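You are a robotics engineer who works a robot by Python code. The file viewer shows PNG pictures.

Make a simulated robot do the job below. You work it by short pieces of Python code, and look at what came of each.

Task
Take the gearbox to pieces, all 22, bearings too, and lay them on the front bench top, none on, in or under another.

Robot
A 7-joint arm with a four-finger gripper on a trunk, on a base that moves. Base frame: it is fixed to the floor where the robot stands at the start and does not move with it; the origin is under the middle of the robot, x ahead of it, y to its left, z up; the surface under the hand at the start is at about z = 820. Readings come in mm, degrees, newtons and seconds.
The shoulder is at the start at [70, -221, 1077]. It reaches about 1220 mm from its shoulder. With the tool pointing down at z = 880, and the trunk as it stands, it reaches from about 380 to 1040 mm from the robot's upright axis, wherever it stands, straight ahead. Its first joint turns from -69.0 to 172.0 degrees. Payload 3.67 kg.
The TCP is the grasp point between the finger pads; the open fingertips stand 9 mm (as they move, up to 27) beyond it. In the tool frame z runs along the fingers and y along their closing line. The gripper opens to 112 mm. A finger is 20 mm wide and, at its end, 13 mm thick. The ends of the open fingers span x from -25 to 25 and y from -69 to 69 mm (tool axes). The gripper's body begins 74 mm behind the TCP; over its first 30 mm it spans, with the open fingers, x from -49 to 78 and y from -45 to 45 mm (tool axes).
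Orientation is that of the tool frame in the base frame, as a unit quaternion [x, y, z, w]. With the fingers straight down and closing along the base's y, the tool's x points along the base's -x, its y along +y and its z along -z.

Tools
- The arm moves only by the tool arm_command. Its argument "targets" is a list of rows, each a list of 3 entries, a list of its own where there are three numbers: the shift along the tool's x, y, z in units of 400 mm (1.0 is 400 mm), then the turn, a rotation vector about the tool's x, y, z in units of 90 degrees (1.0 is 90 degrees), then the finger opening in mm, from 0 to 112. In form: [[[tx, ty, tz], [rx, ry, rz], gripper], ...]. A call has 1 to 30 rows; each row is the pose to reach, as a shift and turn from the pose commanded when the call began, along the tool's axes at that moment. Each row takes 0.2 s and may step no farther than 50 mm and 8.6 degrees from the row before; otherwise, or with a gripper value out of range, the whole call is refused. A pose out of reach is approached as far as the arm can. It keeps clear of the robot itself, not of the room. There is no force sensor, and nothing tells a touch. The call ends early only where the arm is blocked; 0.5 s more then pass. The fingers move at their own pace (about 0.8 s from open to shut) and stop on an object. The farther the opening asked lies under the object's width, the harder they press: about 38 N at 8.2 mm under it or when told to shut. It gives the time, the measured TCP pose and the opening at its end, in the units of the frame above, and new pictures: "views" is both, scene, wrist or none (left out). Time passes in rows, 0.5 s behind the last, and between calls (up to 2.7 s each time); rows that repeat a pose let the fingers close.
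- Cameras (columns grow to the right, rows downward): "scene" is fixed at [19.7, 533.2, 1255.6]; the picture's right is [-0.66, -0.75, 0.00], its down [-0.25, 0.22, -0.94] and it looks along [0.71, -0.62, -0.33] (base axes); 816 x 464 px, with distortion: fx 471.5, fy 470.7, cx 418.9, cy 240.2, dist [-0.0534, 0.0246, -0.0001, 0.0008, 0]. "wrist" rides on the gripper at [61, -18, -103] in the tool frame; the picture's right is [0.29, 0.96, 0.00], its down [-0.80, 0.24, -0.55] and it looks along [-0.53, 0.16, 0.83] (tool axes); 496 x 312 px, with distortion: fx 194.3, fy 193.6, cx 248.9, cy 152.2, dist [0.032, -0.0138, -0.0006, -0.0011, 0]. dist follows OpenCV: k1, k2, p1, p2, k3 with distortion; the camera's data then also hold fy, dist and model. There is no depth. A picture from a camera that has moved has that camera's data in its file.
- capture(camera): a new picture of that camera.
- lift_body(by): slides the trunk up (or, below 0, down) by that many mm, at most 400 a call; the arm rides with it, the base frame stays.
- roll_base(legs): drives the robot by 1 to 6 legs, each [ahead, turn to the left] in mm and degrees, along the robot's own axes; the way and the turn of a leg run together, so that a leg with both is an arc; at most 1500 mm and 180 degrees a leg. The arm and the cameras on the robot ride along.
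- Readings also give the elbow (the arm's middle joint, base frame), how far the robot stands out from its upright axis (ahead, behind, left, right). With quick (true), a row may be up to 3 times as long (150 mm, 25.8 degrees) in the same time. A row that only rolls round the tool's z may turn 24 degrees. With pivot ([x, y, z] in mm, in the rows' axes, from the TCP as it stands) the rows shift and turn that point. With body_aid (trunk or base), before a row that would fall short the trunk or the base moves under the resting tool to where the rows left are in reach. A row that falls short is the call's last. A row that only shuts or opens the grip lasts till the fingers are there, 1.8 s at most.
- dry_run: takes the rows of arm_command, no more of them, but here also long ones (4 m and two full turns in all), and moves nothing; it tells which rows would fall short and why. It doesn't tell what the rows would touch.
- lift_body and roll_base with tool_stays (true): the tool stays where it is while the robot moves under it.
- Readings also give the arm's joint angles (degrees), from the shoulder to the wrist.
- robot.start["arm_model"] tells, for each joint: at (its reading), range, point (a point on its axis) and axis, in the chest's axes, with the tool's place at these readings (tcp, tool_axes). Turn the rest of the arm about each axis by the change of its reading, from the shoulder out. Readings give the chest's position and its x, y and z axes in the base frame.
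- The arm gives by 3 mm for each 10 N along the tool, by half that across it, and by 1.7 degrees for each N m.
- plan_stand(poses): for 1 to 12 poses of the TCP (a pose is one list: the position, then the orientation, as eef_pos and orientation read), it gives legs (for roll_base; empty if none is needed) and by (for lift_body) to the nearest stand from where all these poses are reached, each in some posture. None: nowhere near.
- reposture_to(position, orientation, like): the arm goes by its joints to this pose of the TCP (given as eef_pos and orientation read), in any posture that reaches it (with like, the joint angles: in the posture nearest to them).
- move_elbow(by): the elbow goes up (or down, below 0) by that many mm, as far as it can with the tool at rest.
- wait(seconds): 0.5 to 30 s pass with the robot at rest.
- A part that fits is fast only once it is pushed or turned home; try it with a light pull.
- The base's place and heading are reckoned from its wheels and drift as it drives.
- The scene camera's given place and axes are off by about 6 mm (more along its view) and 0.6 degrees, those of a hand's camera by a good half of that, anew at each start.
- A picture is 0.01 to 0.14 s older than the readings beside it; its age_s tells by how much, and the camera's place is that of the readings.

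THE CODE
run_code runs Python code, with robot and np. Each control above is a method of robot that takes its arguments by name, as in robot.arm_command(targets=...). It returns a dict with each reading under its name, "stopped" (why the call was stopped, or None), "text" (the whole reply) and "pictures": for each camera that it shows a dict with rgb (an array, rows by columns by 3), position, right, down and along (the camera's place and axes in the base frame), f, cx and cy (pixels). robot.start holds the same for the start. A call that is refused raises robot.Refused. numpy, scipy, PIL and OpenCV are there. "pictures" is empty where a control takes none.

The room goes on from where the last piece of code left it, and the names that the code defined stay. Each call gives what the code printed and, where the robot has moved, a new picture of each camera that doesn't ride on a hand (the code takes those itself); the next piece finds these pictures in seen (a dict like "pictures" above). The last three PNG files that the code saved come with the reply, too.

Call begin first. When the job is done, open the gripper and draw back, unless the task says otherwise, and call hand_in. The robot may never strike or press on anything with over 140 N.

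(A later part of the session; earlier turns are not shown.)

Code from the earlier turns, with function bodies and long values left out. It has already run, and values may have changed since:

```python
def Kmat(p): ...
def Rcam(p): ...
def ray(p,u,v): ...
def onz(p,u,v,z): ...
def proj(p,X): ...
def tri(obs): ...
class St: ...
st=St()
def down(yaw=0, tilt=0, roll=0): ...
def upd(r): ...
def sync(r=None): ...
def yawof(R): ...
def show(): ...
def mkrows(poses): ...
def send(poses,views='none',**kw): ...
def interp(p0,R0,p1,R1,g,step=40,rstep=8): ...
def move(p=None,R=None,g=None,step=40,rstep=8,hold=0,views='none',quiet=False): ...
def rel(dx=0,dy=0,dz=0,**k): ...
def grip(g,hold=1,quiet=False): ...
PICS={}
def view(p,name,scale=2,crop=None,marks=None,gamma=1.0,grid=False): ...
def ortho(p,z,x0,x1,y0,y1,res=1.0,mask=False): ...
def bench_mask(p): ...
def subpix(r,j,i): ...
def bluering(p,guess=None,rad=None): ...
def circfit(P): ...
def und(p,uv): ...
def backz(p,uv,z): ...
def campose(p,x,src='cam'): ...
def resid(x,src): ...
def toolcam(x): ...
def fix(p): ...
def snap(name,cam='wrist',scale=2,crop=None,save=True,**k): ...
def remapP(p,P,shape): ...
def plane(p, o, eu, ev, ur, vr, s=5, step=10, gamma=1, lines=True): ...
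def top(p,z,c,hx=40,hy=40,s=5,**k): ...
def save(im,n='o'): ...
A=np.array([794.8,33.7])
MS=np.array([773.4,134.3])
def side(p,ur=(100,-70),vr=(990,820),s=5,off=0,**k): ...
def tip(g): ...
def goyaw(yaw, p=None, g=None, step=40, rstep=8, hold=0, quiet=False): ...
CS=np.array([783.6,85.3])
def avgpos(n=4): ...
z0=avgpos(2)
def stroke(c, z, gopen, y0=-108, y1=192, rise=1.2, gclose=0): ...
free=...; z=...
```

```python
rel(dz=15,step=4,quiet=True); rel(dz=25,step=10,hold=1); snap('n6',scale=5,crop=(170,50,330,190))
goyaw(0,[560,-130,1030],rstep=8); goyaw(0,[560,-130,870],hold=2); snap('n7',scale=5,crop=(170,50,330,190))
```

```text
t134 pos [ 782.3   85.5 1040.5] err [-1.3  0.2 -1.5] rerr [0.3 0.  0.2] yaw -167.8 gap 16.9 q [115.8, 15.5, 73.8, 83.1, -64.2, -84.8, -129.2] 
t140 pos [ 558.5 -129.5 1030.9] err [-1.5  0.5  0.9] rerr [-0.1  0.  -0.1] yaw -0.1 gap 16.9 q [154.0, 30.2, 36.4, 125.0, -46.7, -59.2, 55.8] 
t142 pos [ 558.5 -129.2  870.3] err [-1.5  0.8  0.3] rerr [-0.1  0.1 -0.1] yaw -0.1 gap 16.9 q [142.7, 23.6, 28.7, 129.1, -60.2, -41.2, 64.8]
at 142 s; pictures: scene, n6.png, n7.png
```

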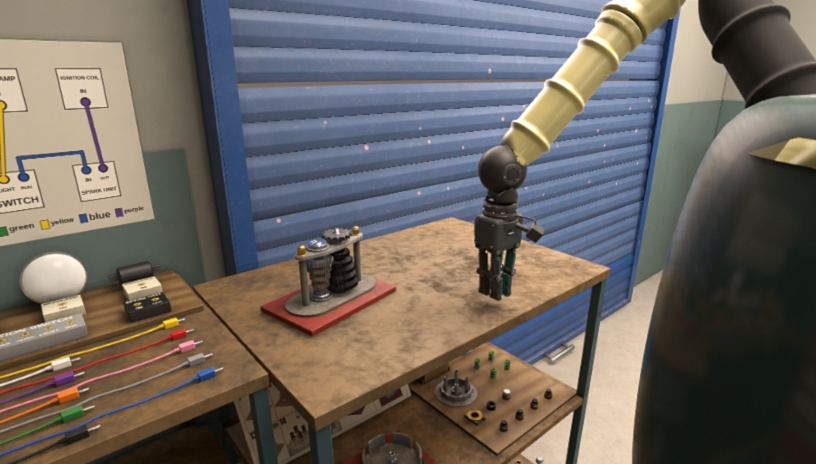

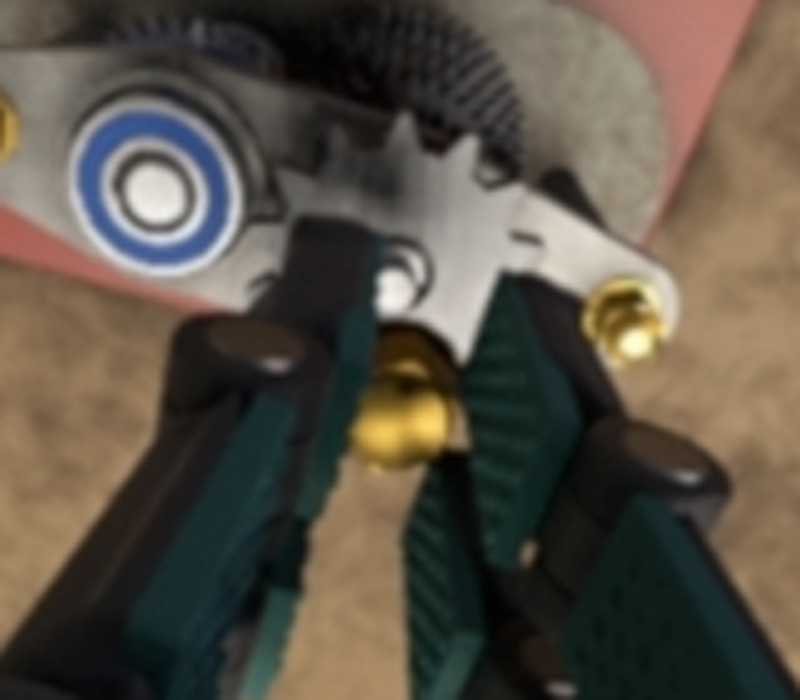

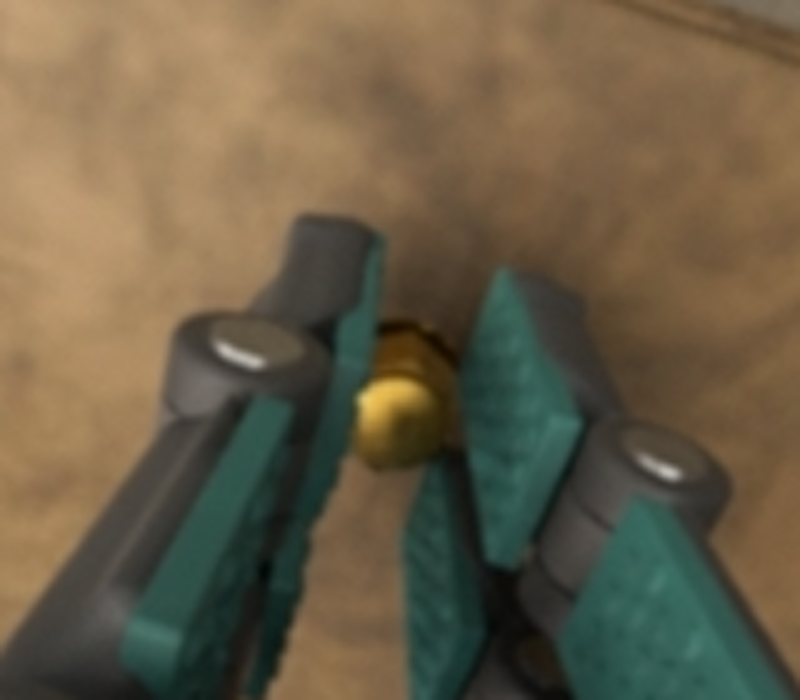

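```python
def lower(zmin,dz=1.5,verbose=True):
    log=[(st.p[2],st.mp[2])]
    while st.p[2]-dz>=zmin:
        rel(dz=-dz,quiet=True); log.append((st.p[2],st.mp[2]))
        if len(log)>=3 and log[-3][1]-log[-1][1]<0.7 and log[-1][1]-log[-1][0]>1.5:
            if verbose: print('contact',np.array(log).T)
            return st.mp[2]
    print('no contact',np.array(log).T); return None
move([560,-130,859],step=6,hold=1)
zc=lower(846)
```

```text
t143 pos [ 559.6 -130.4  858.7] err [-0.4 -0.4 -0.3] rerr [-0.1  0.1 -0.1] yaw -0.1 gap 16.9 q [141.7, 22.8, 28.1, 128.9, -61.1, -39.9, 65.3] 
contact [[859.  857.5 856.  854.5 853.  851.5 850.  848.5 847. ]
 [858.7 858.8 857.4 855.2 853.5 852.7 850.3 850.3 851.2]]
at 146 s; pictures: scene
```

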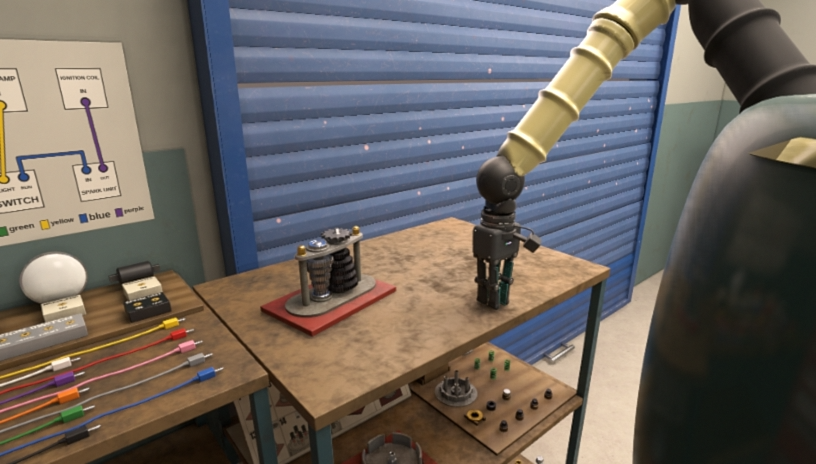

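```python
move([560,-130,850.3],quiet=True); grip(36,1); rel(dz=45,step=15,hold=1); snap('n7',scale=4,crop=(150,20,350,200))
grip(25,0,quiet=True); move([630,-130,880],quiet=True); move([630,-130,853],step=10,hold=1); lower(841)
move([630,-130,900],quiet=True); move([630,-130,1030],quiet=True)
goyaw(12,[*A,1030],g=30); goyaw(12,[*A,1000],hold=2); snap('n1',save=False)
goyaw(-100,rstep=20,hold=2); snap('n2',save=False)
save(np.vstack([np.hstack([top(PICS[n],z,A,25,25,10,step=5) for n in ('n1','n2')]) for z in (944,956)]))
```

```text
t148 pos [ 559.5 -126.9  850.4] err [-0.5  3.1  0.1] rerr [ 0.   0.  -0.1] yaw -0.1 gap 36.3 q [140.8, 22.4, 28.1, 128.9, -62.2, -39.1, 66.5] 
t149 pos [ 559.6 -127.7  895.5] err [-0.4  2.3  0.2] rerr [ 0.   0.  -0.1] yaw -0.1 gap 36.3 q [144.4, 24.9, 30.4, 128.7, -57.9, -44.2, 63.2] 
t151 pos [ 629.9 -129.   852.8] err [-0.1  1.  -0.2] rerr [0.  0.1 0. ] yaw -0.0 gap 25.3 q [136.8, 23.0, 29.7, 119.5, -58.4, -43.6, 59.0] 
contact [[853.  851.5 850.  848.5 847.  845.5 844. ]
 [852.8 852.9 849.  848.5 847.  846.9 846.9]]
t159 pos [ 795.6   32.2 1032. ] err [ 0.8 -1.5  2. ] rerr [0.  0.  0.1] yaw 12.1 gap 30.0 q [131.3, 11.0, 47.5, 84.7, -43.2, -69.4, 36.7] 
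t160 pos [ 794.6   32.5 1002.5] err [-0.2 -1.2  2.5] rerr [0.  0.  0.1] yaw 12.1 gap 30.0 q [130.1, 10.6, 46.2, 86.0, -43.8, -66.6, 37.2] 
t162 pos [ 792.9   35.5 1000.5] err [-1.9  1.8  0.5] rerr [ 0.1 -0.2 -0.1] yaw -100.1 gap 30.0 q [140.6, -4.4, 24.3, 86.1, -14.3, -56.6, 129.9]
at 162 s; pictures: scene, n7.png, o.png
```

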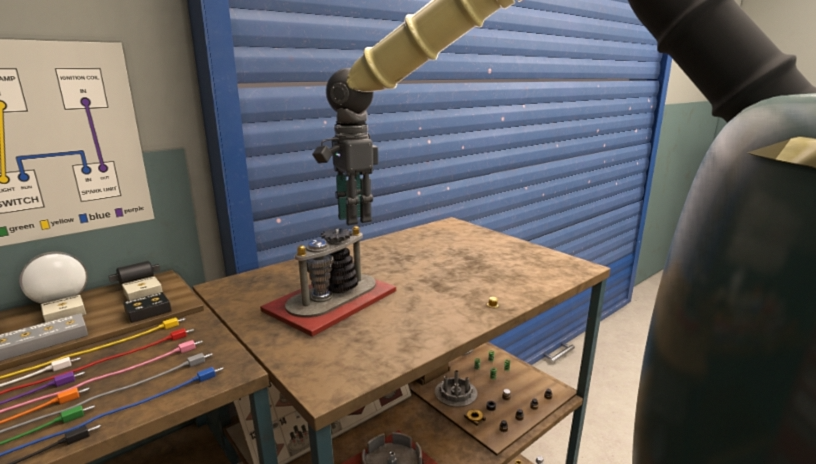

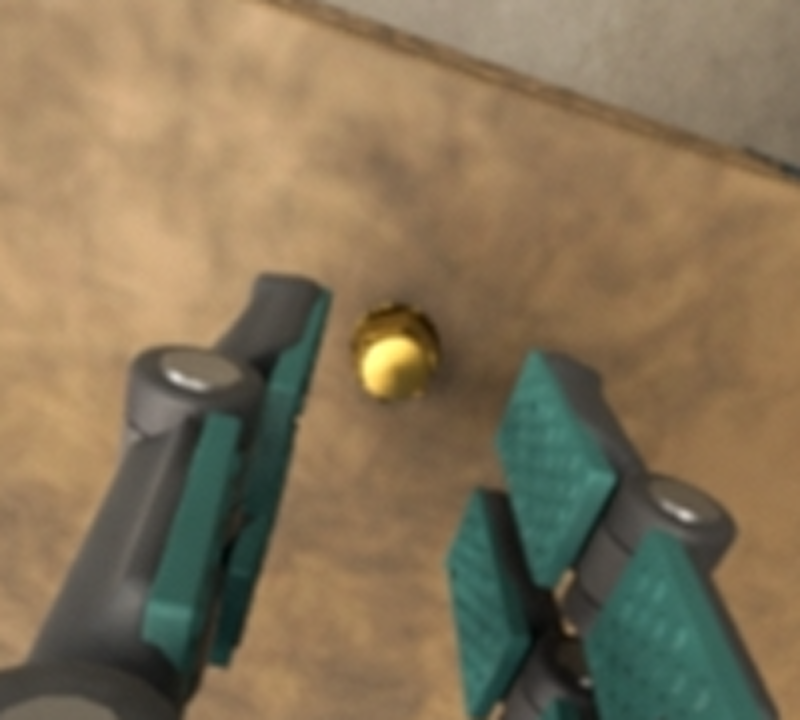

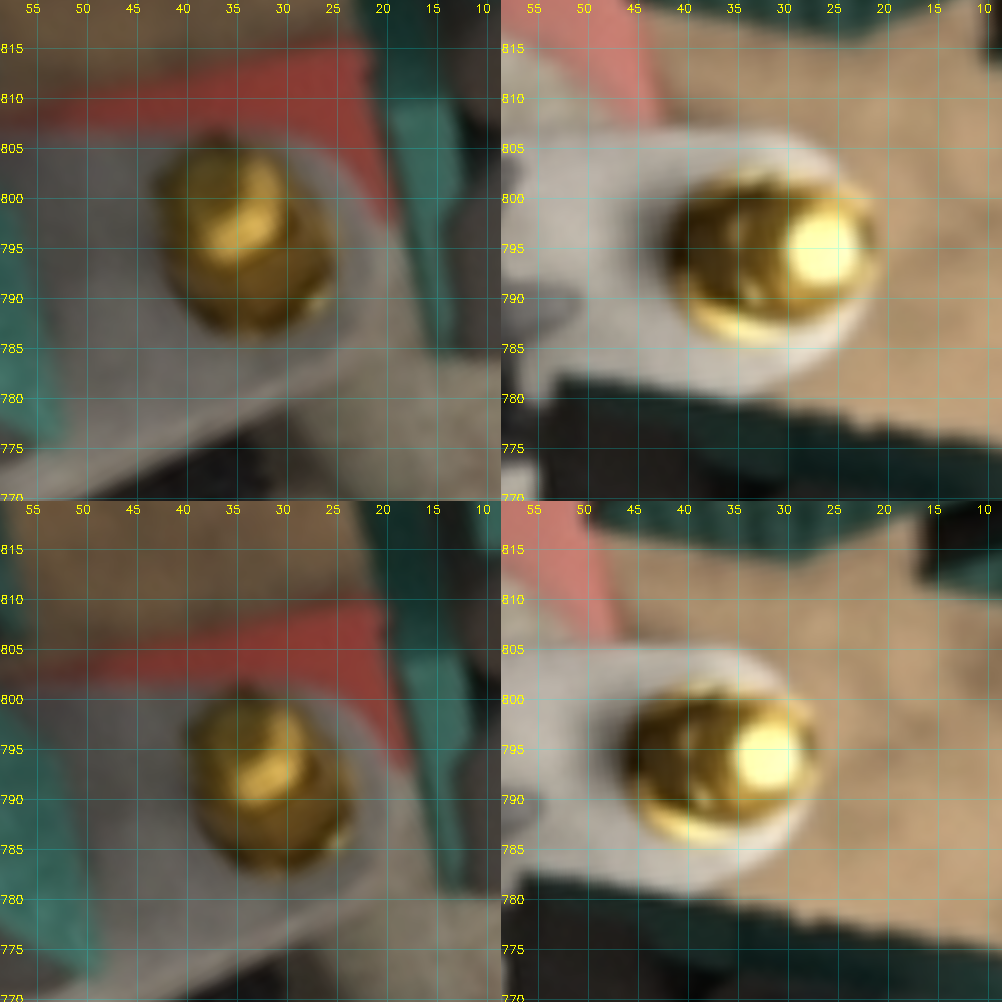

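```python
A=np.array([794.5,33.5])
def settle(tol=0.9,n=2):
    # small closed-loop trim is skipped; just wait
    send([(st.p,st.R,st.g)]*n)
goyaw(-77,[*CS,1010],g=76,hold=2); 
goyaw(-77,[*CS,974],step=10,hold=2); snap('n1',scale=4,crop=(130,20,370,220))
grip(45,2); snap('n2',scale=4,crop=(130,20,370,220))
rel(dz=4,step=2,hold=1)
```

```text
t163 pos [ 782.    87.  1010.9] err [-1.6  1.7  0.9] rerr [0.1 0.1 0.1] yaw -76.9 gap 76.0 q [138.9, -4.0, 31.6, 84.1, -20.3, -59.5, 114.6] 
t164 pos [783.4  85.1 973.1] err [-0.2 -0.2 -0.9] rerr [0.1 0.1 0.1] yaw -76.9 gap 76.0 q [137.0, -4.9, 30.2, 85.3, -20.4, -56.0, 114.6] 
t166 pos [783.1  85.3 973.2] err [-0.5  0.  -0.8] rerr [-0.   0.2  0.1] yaw -76.9 gap 53.5 q [137.0, -4.9, 30.2, 85.2, -20.4, -56.1, 114.6] 
t167 pos [784.1  85.9 976.2] err [ 0.5  0.6 -1.8] rerr [0.1 0.1 0.1] yaw -76.9 gap 53.5 q [137.0, -4.5, 30.8, 85.1, -21.0, -56.6, 115.0]
at 167 s; pictures: scene, n1.png, n2.png
```

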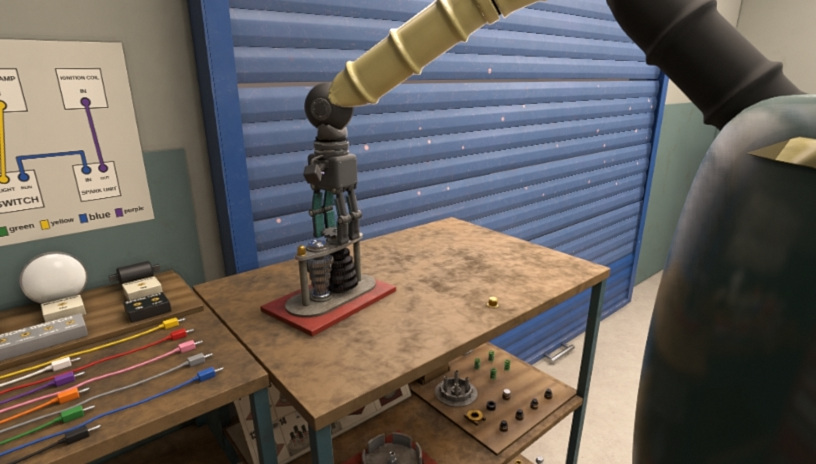

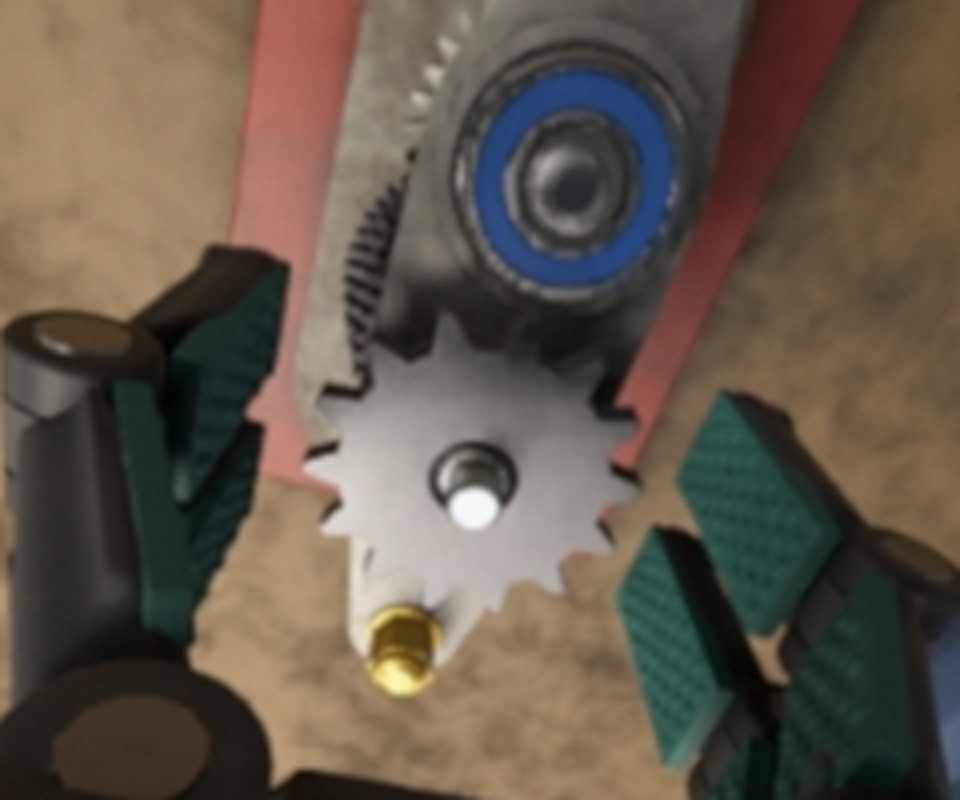

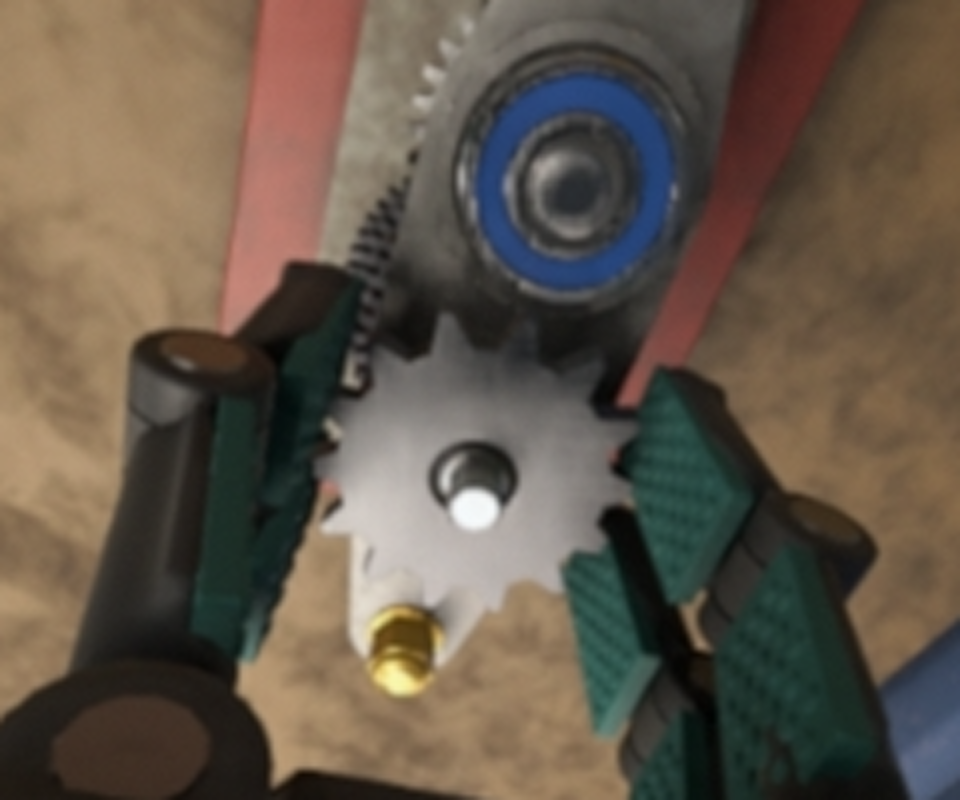

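```python
move([*CS,974],quiet=True); grip(66,1); move([*CS,978],hold=1); grip(45,2); zg=st.mp[2]
def lift(dz,step=3,lagmax=4.5,verbose=True,hold=0):
    z1=st.p[2]+dz; log=[]
    while st.p[2]<z1-1e-6:
        rel(dz=min(step,z1-st.p[2]),quiet=True,hold=hold); log.append((st.p[2],st.mp[2]-st.p[2],st.mp[0]-st.p[0],st.mp[1]-st.p[1],st.gap))
        if st.p[2]-st.mp[2]>lagmax:
            print('LAG',np.array(log).T); return False
    if verbose: print(np.array(log).T)
    return True
if lift(24): rel(dz=25,step=10,hold=1)
snap('n2',scale=4,crop=(130,20,370,220))
```

```text
t168 pos [783.1  86.4 972.9] err [-0.5  1.1 -1.1] rerr [0.1 0.2 0.1] yaw -76.9 gap 65.5 q [136.8, -4.5, 30.7, 85.1, -21.0, -56.4, 115.0] 
t168 pos [784.8  86.3 977.7] err [ 1.2  1.  -0.3] rerr [0.1 0.2 0.1] yaw -76.9 gap 65.5 q [137.1, -4.5, 30.7, 85.0, -20.8, -56.7, 114.9] 
t170 pos [783.1  86.5 978.3] err [-0.5  1.2  0.3] rerr [0.1 0.2 0.1] yaw -76.9 gap 54.0 q [137.1, -4.5, 30.7, 85.0, -20.8, -56.8, 114.8] 
[[ 981.   984.   987.   990.   993.   996.   999.  1002. ]
 [  -2.2   -0.7   -3.8   -0.9    0.2    0.7   -0.6    0.3]
 [  -1.4    0.8   -0.5    0.4    0.4   -0.2   -1.    -1.9]
 [   0.9    0.3    1.1    0.2    0.8   -0.6    1.1    1.2]
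 [  54.    54.    54.    54.    54.    54.    54.    54. ]]
t175 pos [ 783.6   85.8 1027.5] err [0.  0.5 0.5] rerr [0.1 0.2 0.1] yaw -76.9 gap 54.0 q [139.7, -3.7, 31.9, 83.4, -19.9, -61.0, 114.3]
at 175 s; pictures: scene, n2.png
```

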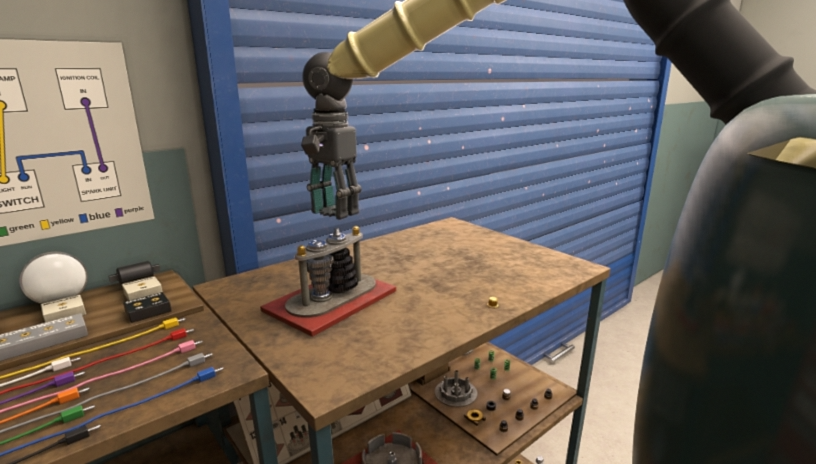

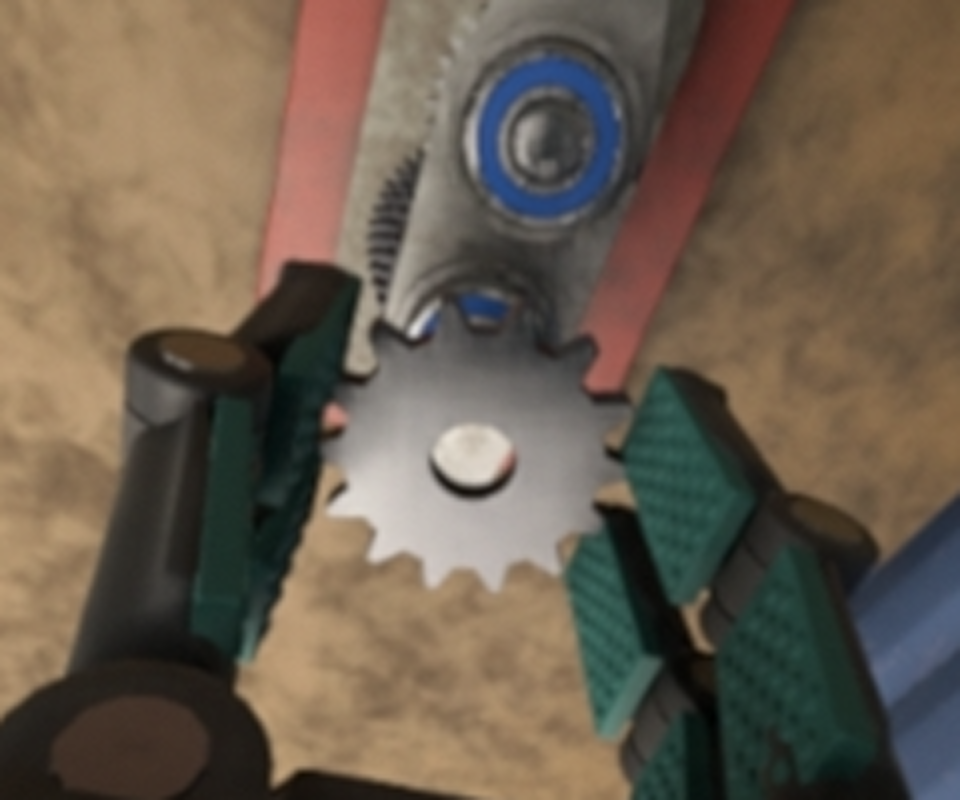

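```python
def place(xy,zguess,gopen,yaw=0,zsafe=1020,name='pl'):
    goyaw(st.yaw,[st.p[0],st.p[1],max(st.p[2],zsafe)],step=25,quiet=True)
    goyaw(yaw,[*xy,st.p[2]],step=35,quiet=True)
    goyaw(yaw,[*xy,zguess+25],step=35,quiet=True); goyaw(yaw,[*xy,zguess+4],step=8,hold=1,quiet=True)
    g=st.gap
    zc=lower(zguess-7)
    if zc is None: print('NO CONTACT'); return
    move([*xy,zc-0.3],quiet=True); print('gap before release',g,st.gap)
    grip(gopen,1,quiet=True); rel(dz=20,step=7,quiet=True); rel(dz=40,step=20,hold=1,quiet=True)
    snap(name,scale=3,crop=(120,0,380,220))
    rel(dz=zsafe-st.p[2],quiet=True)
place((890,-240),845.3,68)
goyaw(-78,[*((CS+MS)/2+np.array([0,-10])),1010],g=60,hold=2); snap('n1',scale=4,crop=(130,0,370,200))
goyaw(12,hold=2,rstep=20); snap('n2',save=False)
save(np.vstack([top(PICS[n],953.7,(CS+MS)/2,35,70,7,step=5) for n in ('n1','n2')]))
```

```text
contact [[849.3 847.8 846.3 844.8 843.3]
 [846.8 847.  846.1 846.  846. ]]
gap before release 54.0 54.0
t191 pos [ 778.   103.2 1009.5] err [-0.5  3.4 -0.5] rerr [ 0.1 -0.2 -0.1] yaw -78.1 gap 60.4 q [139.0, -5.2, 32.1, 83.9, -19.8, -59.2, 116.7] 
t192 pos [ 777.8  101.7 1010.4] err [-0.7  1.9  0.4] rerr [0.1 0.  0.2] yaw 12.2 gap 60.4 q [129.7, 5.8, 49.3, 83.7, -42.5, -67.5, 40.9]
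at 193 s; pictures: scene, pl.png, n1.png, o.png
```

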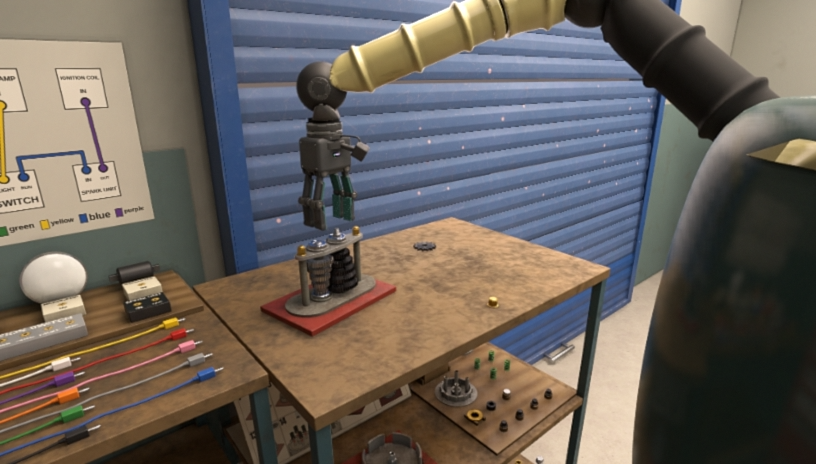

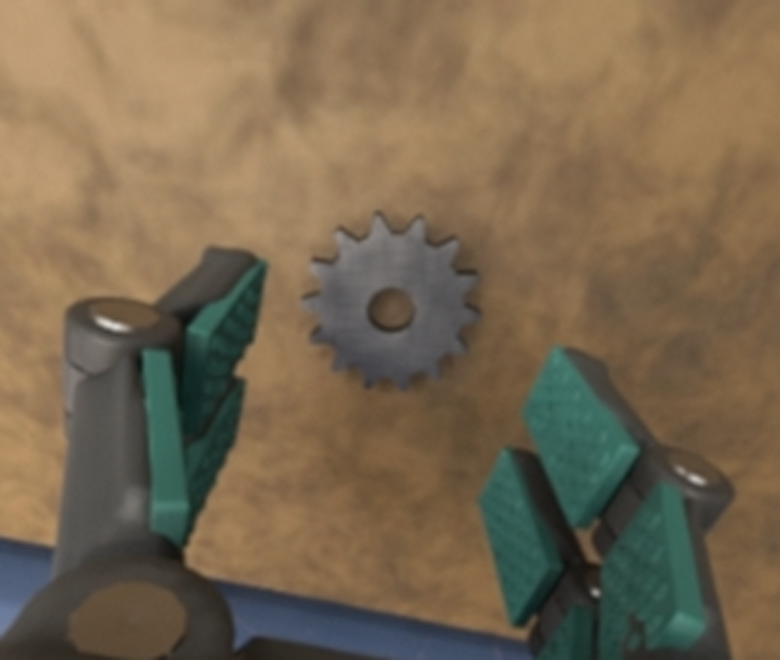

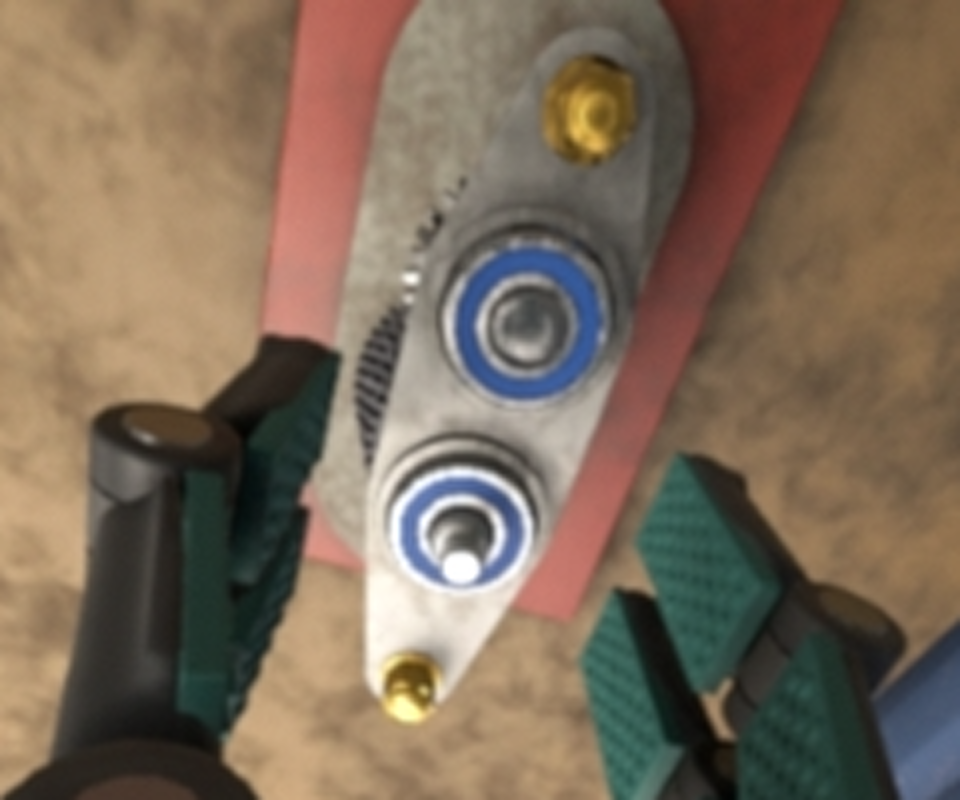

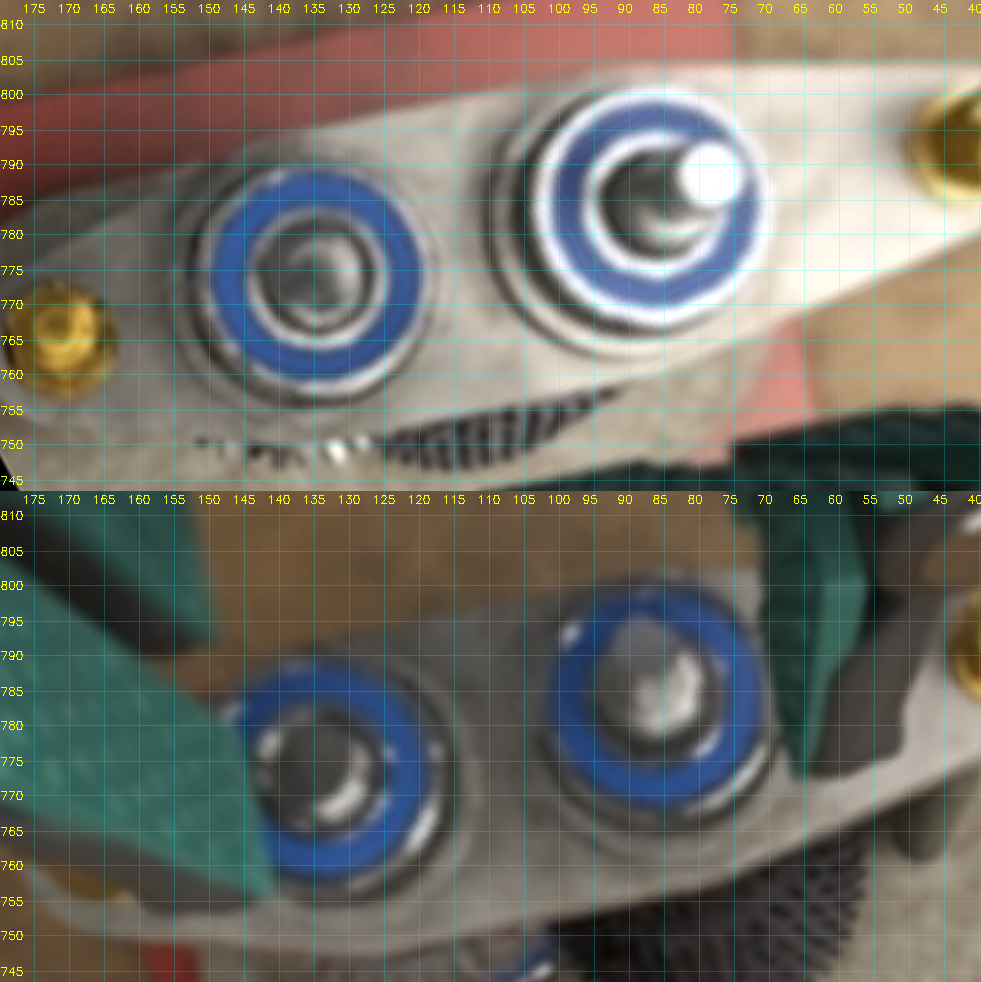

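```python
MS=np.array([773.5,134.3]);CS=np.array([783.7,85.4])
def trim(target,n=2,tol=1.2):
    # nudge the command so that the measured xy is on target
    for i in range(n):
        e=st.mp[:2]-np.array(target)
        if np.linalg.norm(e)<tol: break
        move(st.p-np.r_[0.6*e,0],hold=1,quiet=True)
goyaw(-78,[*CS,1005],g=42,rstep=15,hold=1); goyaw(-78,[*CS,986],step=8,hold=2); trim(CS); show()
move([*st.p[:2],980],step=3,hold=1); lower(970)
snap('n1',scale=5,crop=(170,50,330,190))
```

```text
Traceback (most recent call last):
  File "code26", line 8, in <module>
    goyaw(-78,[*CS,1005],g=42,rstep=15,hold=1); goyaw(-78,[*CS,986],step=8,hold=2); trim(CS); show()
    ~~~~~^^^^^^^^^^^^^^^^^^^^^^^^^^^^^^^^^^^^^
  File "code15", line 13, in goyaw
    try: send(ps[i:i+m])
         ~~~~^^^^^^^^^^^
  File "code3", line 31, in send
    r=robot.arm_command(targets=mkrows(ch),**k)
Refused: row 1 steps farther than a row can; nothing moved
at 193 s; pictures: scene
```

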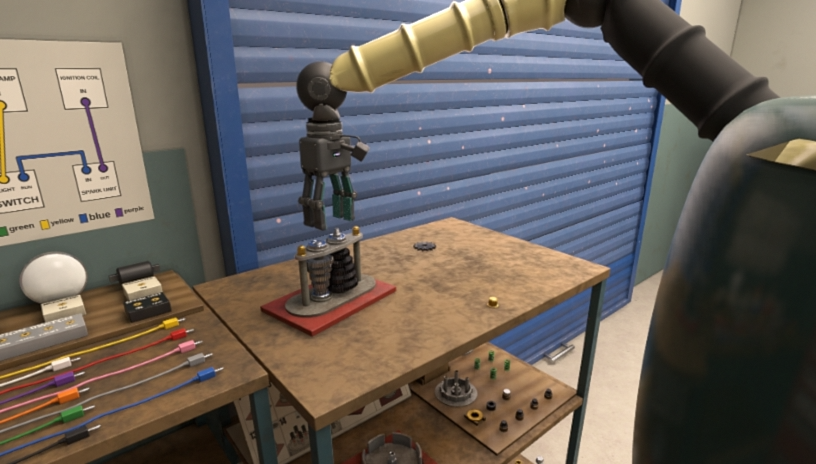

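```python
goyaw(-78,[*CS,1005],g=42,hold=1); goyaw(-78,[*CS,986],step=8,hold=2); trim(CS); show()
move([*st.p[:2],980],step=3,hold=1); lower(970)
snap('n1',scale=5,crop=(170,50,330,190))
```

```text
t196 pos [ 783.3   84.9 1005.5] err [-0.4 -0.5  0.5] rerr [0.2 0.  0.2] yaw -77.8 gap 42.4 q [138.7, -3.9, 31.4, 84.4, -20.3, -59.0, 115.4] 
t196 pos [783.8  87.6 987.2] err [0.1 2.2 1.2] rerr [0.2 0.  0.3] yaw -77.7 gap 42.4 q [137.6, -4.1, 31.3, 84.8, -21.0, -57.5, 115.8] 
t197 pos [783.7  85.5 987.1] err [0.1 1.4 1.1] rerr [0.2 0.  0.3] yaw -77.7 gap 42.4 q [137.6, -4.0, 31.2, 84.9, -21.0, -57.4, 115.7] 
t198 pos [782.4  85.3 981.5] err [-1.2  1.2  1.5] rerr [0.2 0.  0.3] yaw -77.7 gap 42.4 q [137.3, -4.2, 31.0, 85.3, -21.0, -56.7, 115.7] 
contact [[980.  978.5 977.  975.5]
 [981.5 977.6 976.8 977.1]]
at 199 s; pictures: scene, n1.png
```

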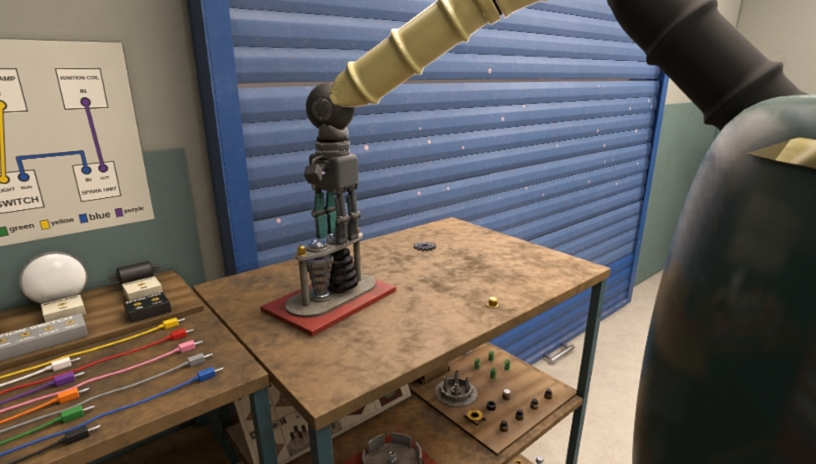

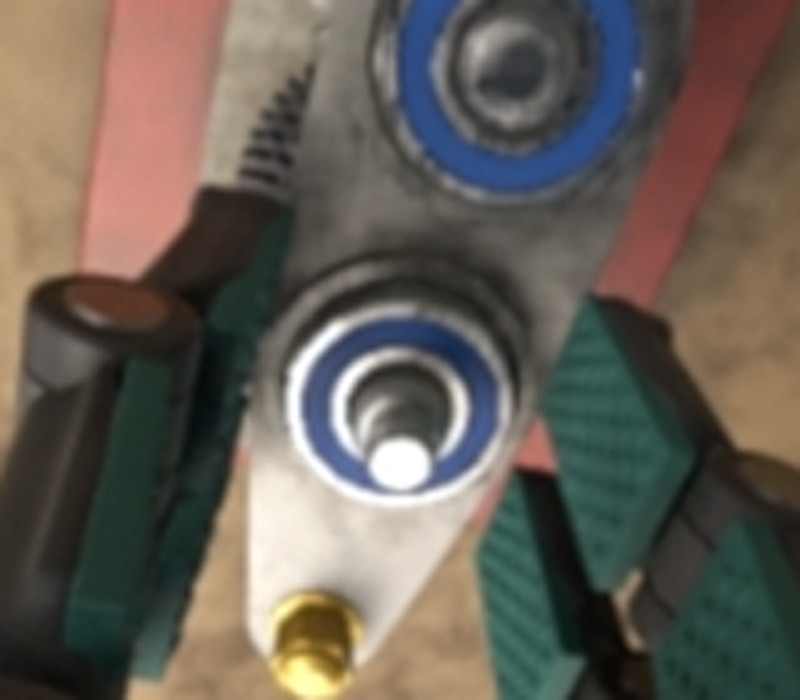

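```python
def lower(zmin,dz=1.5,verbose=True,lag=2.8):
    log=[(st.p[2],st.mp[2])]
    while st.p[2]-dz>=zmin:
        rel(dz=-dz,quiet=True); log.append((st.p[2],st.mp[2]))
        if len(log)>=3 and log[-3][1]-log[-1][1]<1.0 and log[-1][1]-log[-1][0]>lag:
            if verbose: print('contact',np.array(log).T)
            return st.mp[2]
    print('no contact',np.array(log).T); return None
zc=lower(970);print(zc)
```

```text
no contact [[975.5 974.  972.5 971. ]
 [977.1 974.8 972.6 973. ]]
None
at 201 s; pictures: scene
```

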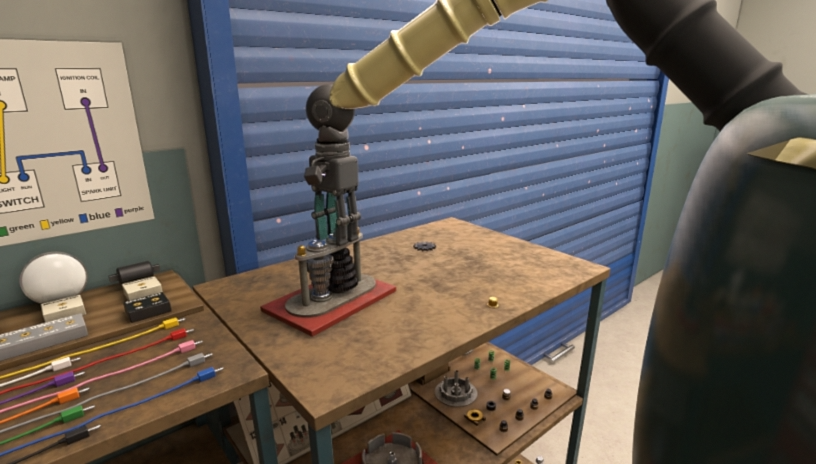

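```python
move([*st.p[:2],975.5],hold=1); grip(20,2); snap('n1',scale=5,crop=(170,50,330,190))
ok=lift(12,step=2,lagmax=6); snap('n2',scale=5,crop=(170,50,330,190))
```

```text
t201 pos [783.1  83.7 976.8] err [-0.5 -0.4  1.3] rerr [0.2 0.  0.3] yaw -77.7 gap 42.4 q [137.2, -4.3, 30.7, 85.5, -20.9, -56.3, 115.6] 
t202 pos [784.4  84.5 976.8] err [0.8 0.4 1.3] rerr [ 0.3 -0.1 -0.2] yaw -78.2 gap 33.6 q [137.2, -4.3, 30.5, 85.4, -20.7, -56.2, 115.9] 
[[977.5 979.5 981.5 983.5 985.5 987.5]
 [  0.    1.2   1.7   0.8   0.1   0.5]
 [  0.3   1.    0.2   0.4   0.2   1.1]
 [  0.    0.1   1.1   0.8  -0.6  -0.5]
 [ 33.6  33.6  33.6  33.6  33.6  33.6]]
at 206 s; pictures: scene, n1.png, n2.png
```

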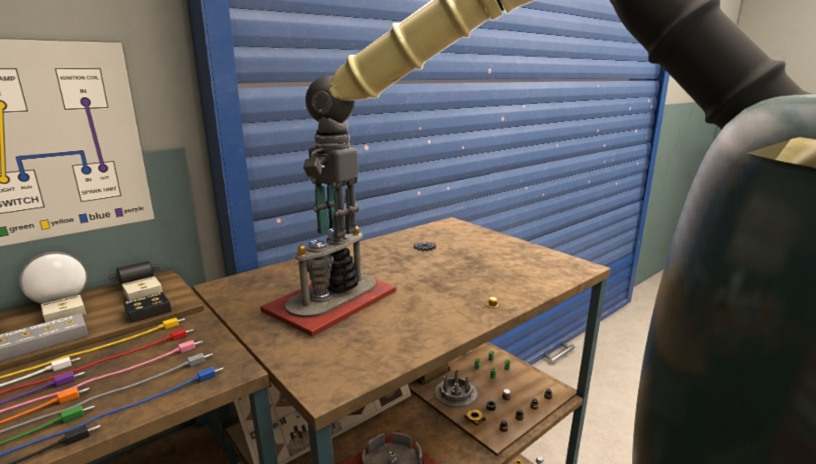

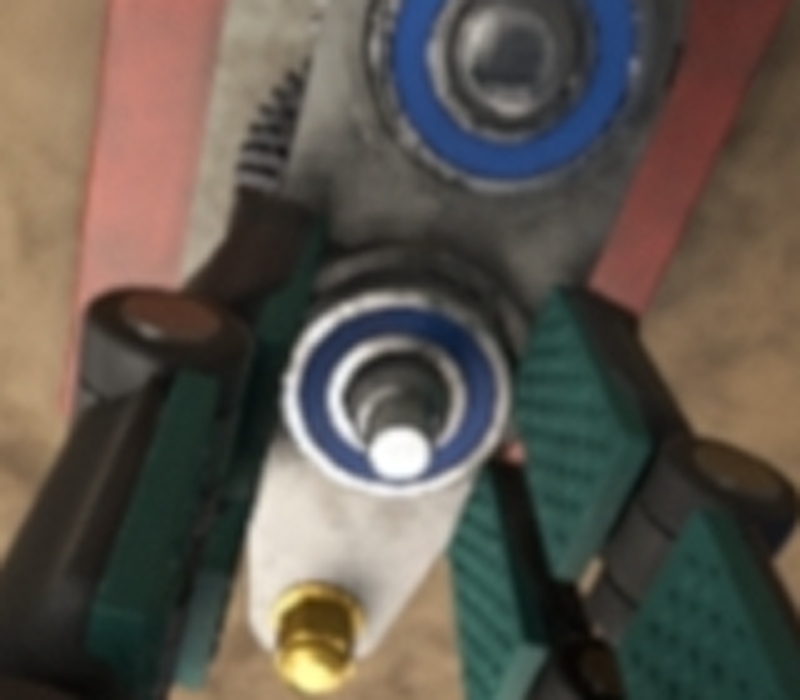

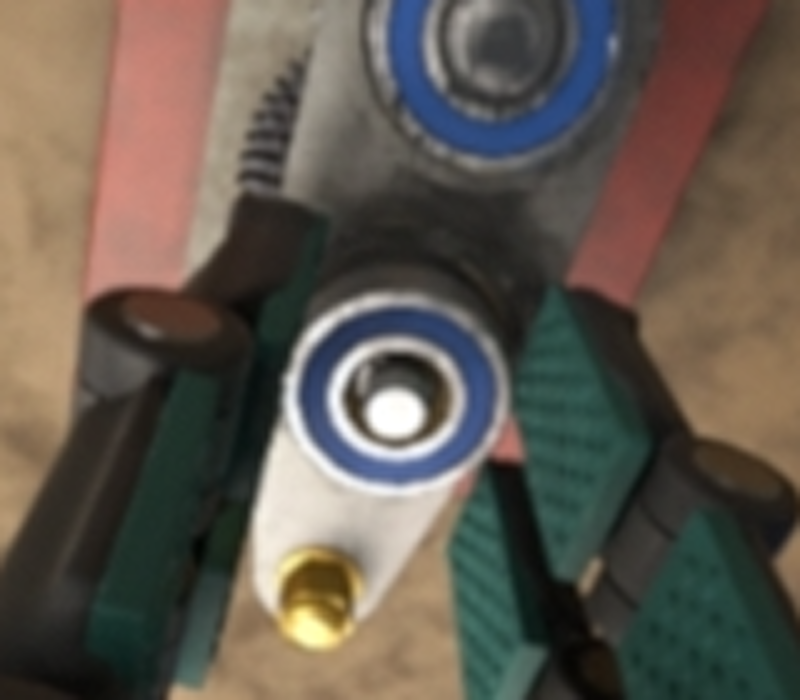

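```python
lift(18,step=4,lagmax=6); place((635,-130),853.5,46)
goyaw(-78,[*MS,1005],g=44,hold=1); goyaw(-78,[*MS,986],step=8,hold=2); trim(MS); move([*st.p[:2],975.5],step=4,hold=2)
snap('n1',scale=5,crop=(170,50,330,190)); grip(20,2)
ok=lift(12,step=2,lagmax=6); snap('n2',scale=5,crop=(170,50,330,190))
```

```text
[[ 991.5  995.5  999.5 1003.5 1005.5]
 [   0.5   -1.2   -1.     1.5    0. ]
 [  -1.     0.9    0.3    1.1    0.5]
 [   0.3    0.7    0.1   -0.7   -0.4]
 [  33.6   33.6   33.6   33.6   33.6]]
contact [[857.5 856.  854.5 853.  851.5 850. ]
 [855.5 854.9 853.5 853.5 853.5 853.5]]
gap before release 33.6 33.6
t225 pos [ 772.4  132.2 1005.9] err [-1.1 -2.1  0.9] rerr [-0.2 -0.3  0.2] yaw -77.8 gap 44.3 q [138.2, -7.2, 33.3, 82.4, -19.7, -59.7, 118.1] 
t226 pos [773.1 134.2 986.3] err [-0.4 -0.1  0.3] rerr [-0.2 -0.3  0.2] yaw -77.8 gap 44.3 q [137.2, -7.8, 32.9, 82.7, -19.9, -58.2, 118.4] 
t227 pos [774.6 134.9 974.9] err [ 1.1  0.6 -0.6] rerr [-0.2 -0.3  0.2] yaw -77.8 gap 44.3 q [136.6, -8.1, 32.5, 82.9, -19.9, -57.3, 118.4] 
t228 pos [773.1 135.4 976.3] err [-0.4  1.1  0.8] rerr [-0.2 -0.1  0.2] yaw -77.8 gap 33.4 q [136.6, -8.1, 32.6, 83.0, -19.9, -57.3, 118.4] 
[[977.5 979.5 981.5 983.5 985.5 987.5]
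 [ -1.8  -0.4  -0.6  -0.4  -0.3   0.2]
 [  0.9  -0.7   0.7  -1.1  -0.2  -0.2]
 [  0.2   1.    1.1   1.3   1.1   1.8]
 [ 33.4  33.4  33.4  33.4  33.4  33.4]]
at 232 s; pictures: scene, pl.png, n1.png, n2.png
```

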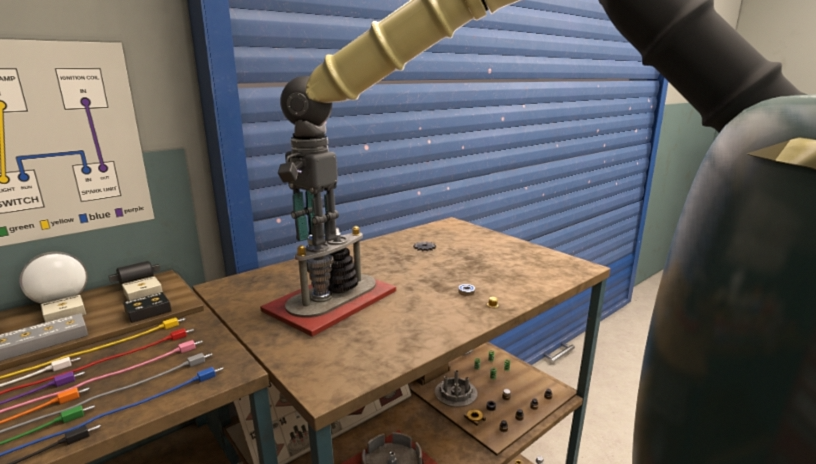

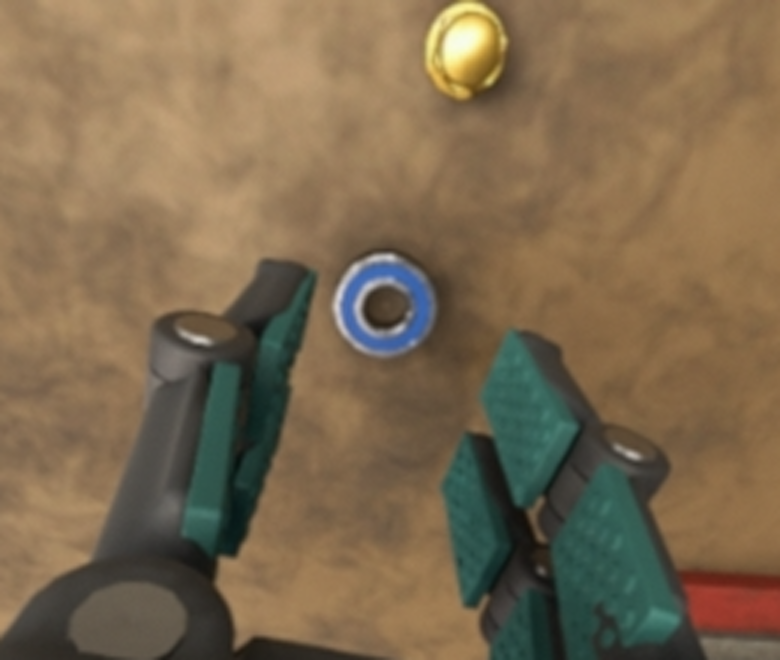

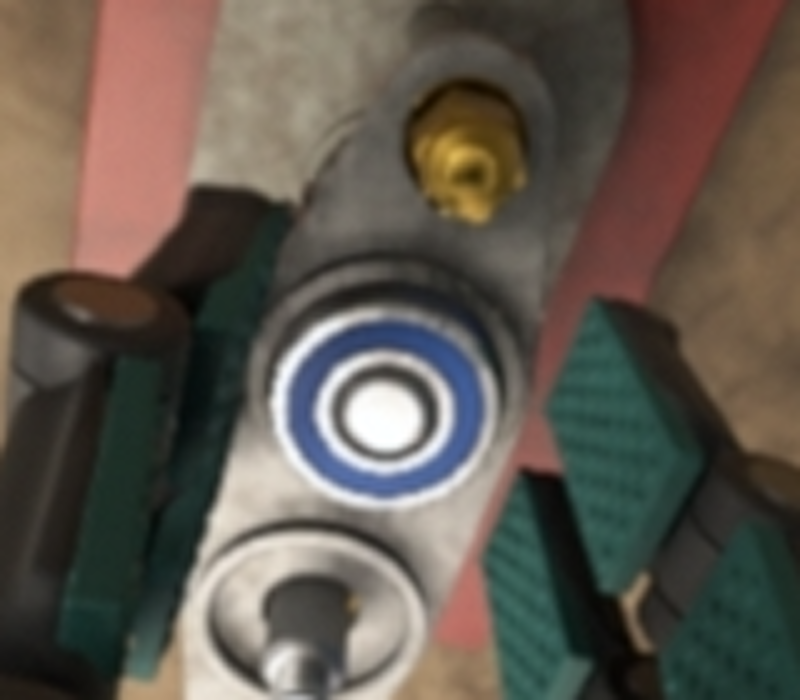

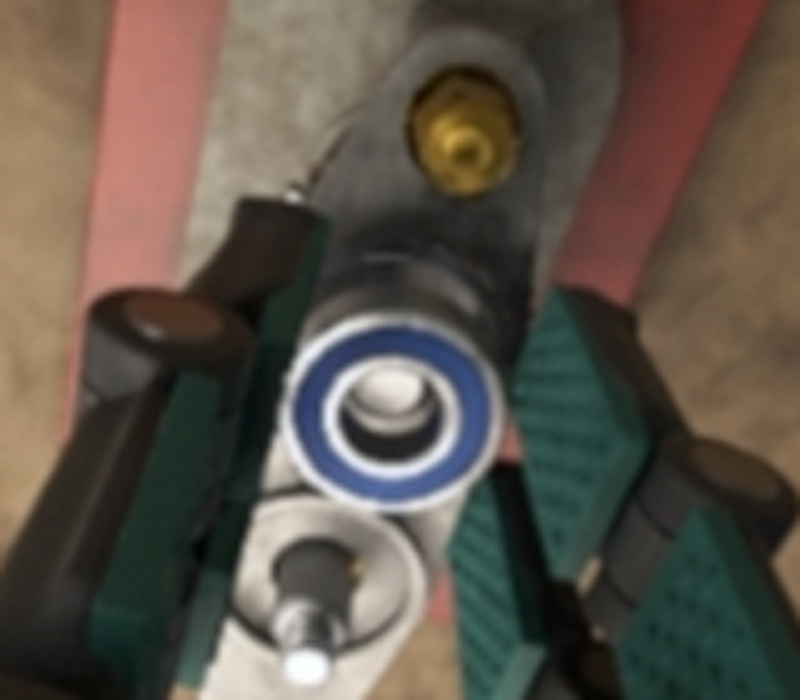

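```python
lift(12,step=6,lagmax=6); place((635,-210),852.5,46)
goyaw(-108,[*A,1005],g=26,hold=1); goyaw(-108,[*A,990],step=8,hold=2); trim(A); cA=st.p[:2].copy(); move([*cA,976],step=4,hold=2)
grip(0,2); snap('n1',scale=5,crop=(170,50,330,190))
goyaw(-48,rstep=6,hold=1); snap('n2',scale=5,crop=(170,50,330,190))
```

```text
[[993.5 999.5]
 [  0.8   0.6]
 [  0.8   0.7]
 [  0.5   1.8]
 [ 33.4  33.4]]
contact [[856.5 855.  853.5 852.  850.5 849. ]
 [855.2 852.6 852.6 852.5 852.4 852.4]]
gap before release 33.4 33.4
t250 pos [ 795.3   34.3 1005.4] err [0.8 0.8 0.4] rerr [ 0.  -0.3 -0.1] yaw -108.1 gap 25.9 q [140.9, -4.4, 24.2, 85.9, -14.2, -56.9, 137.7] 
t251 pos [794.9  33.8 989.7] err [ 0.4  0.3 -0.3] rerr [ 0.  -0.3 -0.1] yaw -108.1 gap 25.9 q [140.1, -4.8, 23.8, 86.3, -14.1, -55.5, 137.6] 
t252 pos [797.4  34.7 975.3] err [ 2.9  1.2 -0.7] rerr [ 0.  -0.3 -0.1] yaw -108.1 gap 25.9 q [139.3, -5.1, 23.4, 86.7, -14.0, -54.3, 137.6] 
t253 pos [794.   33.2 975.2] err [-0.5 -0.3 -0.8] rerr [ 0.   0.2 -0.1] yaw -108.1 gap 6.7 q [139.2, -5.1, 23.4, 86.6, -14.0, -54.7, 137.5] 
t256 pos [793.9  33.2 975.4] err [-0.6 -0.3 -0.6] rerr [ 0.1 -0.   0.2] yaw -47.8 gap 6.7 q [134.2, 4.1, 35.4, 86.9, -32.2, -58.8, 89.8]
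at 256 s; pictures: scene, pl.png, n1.png, n2.png
```

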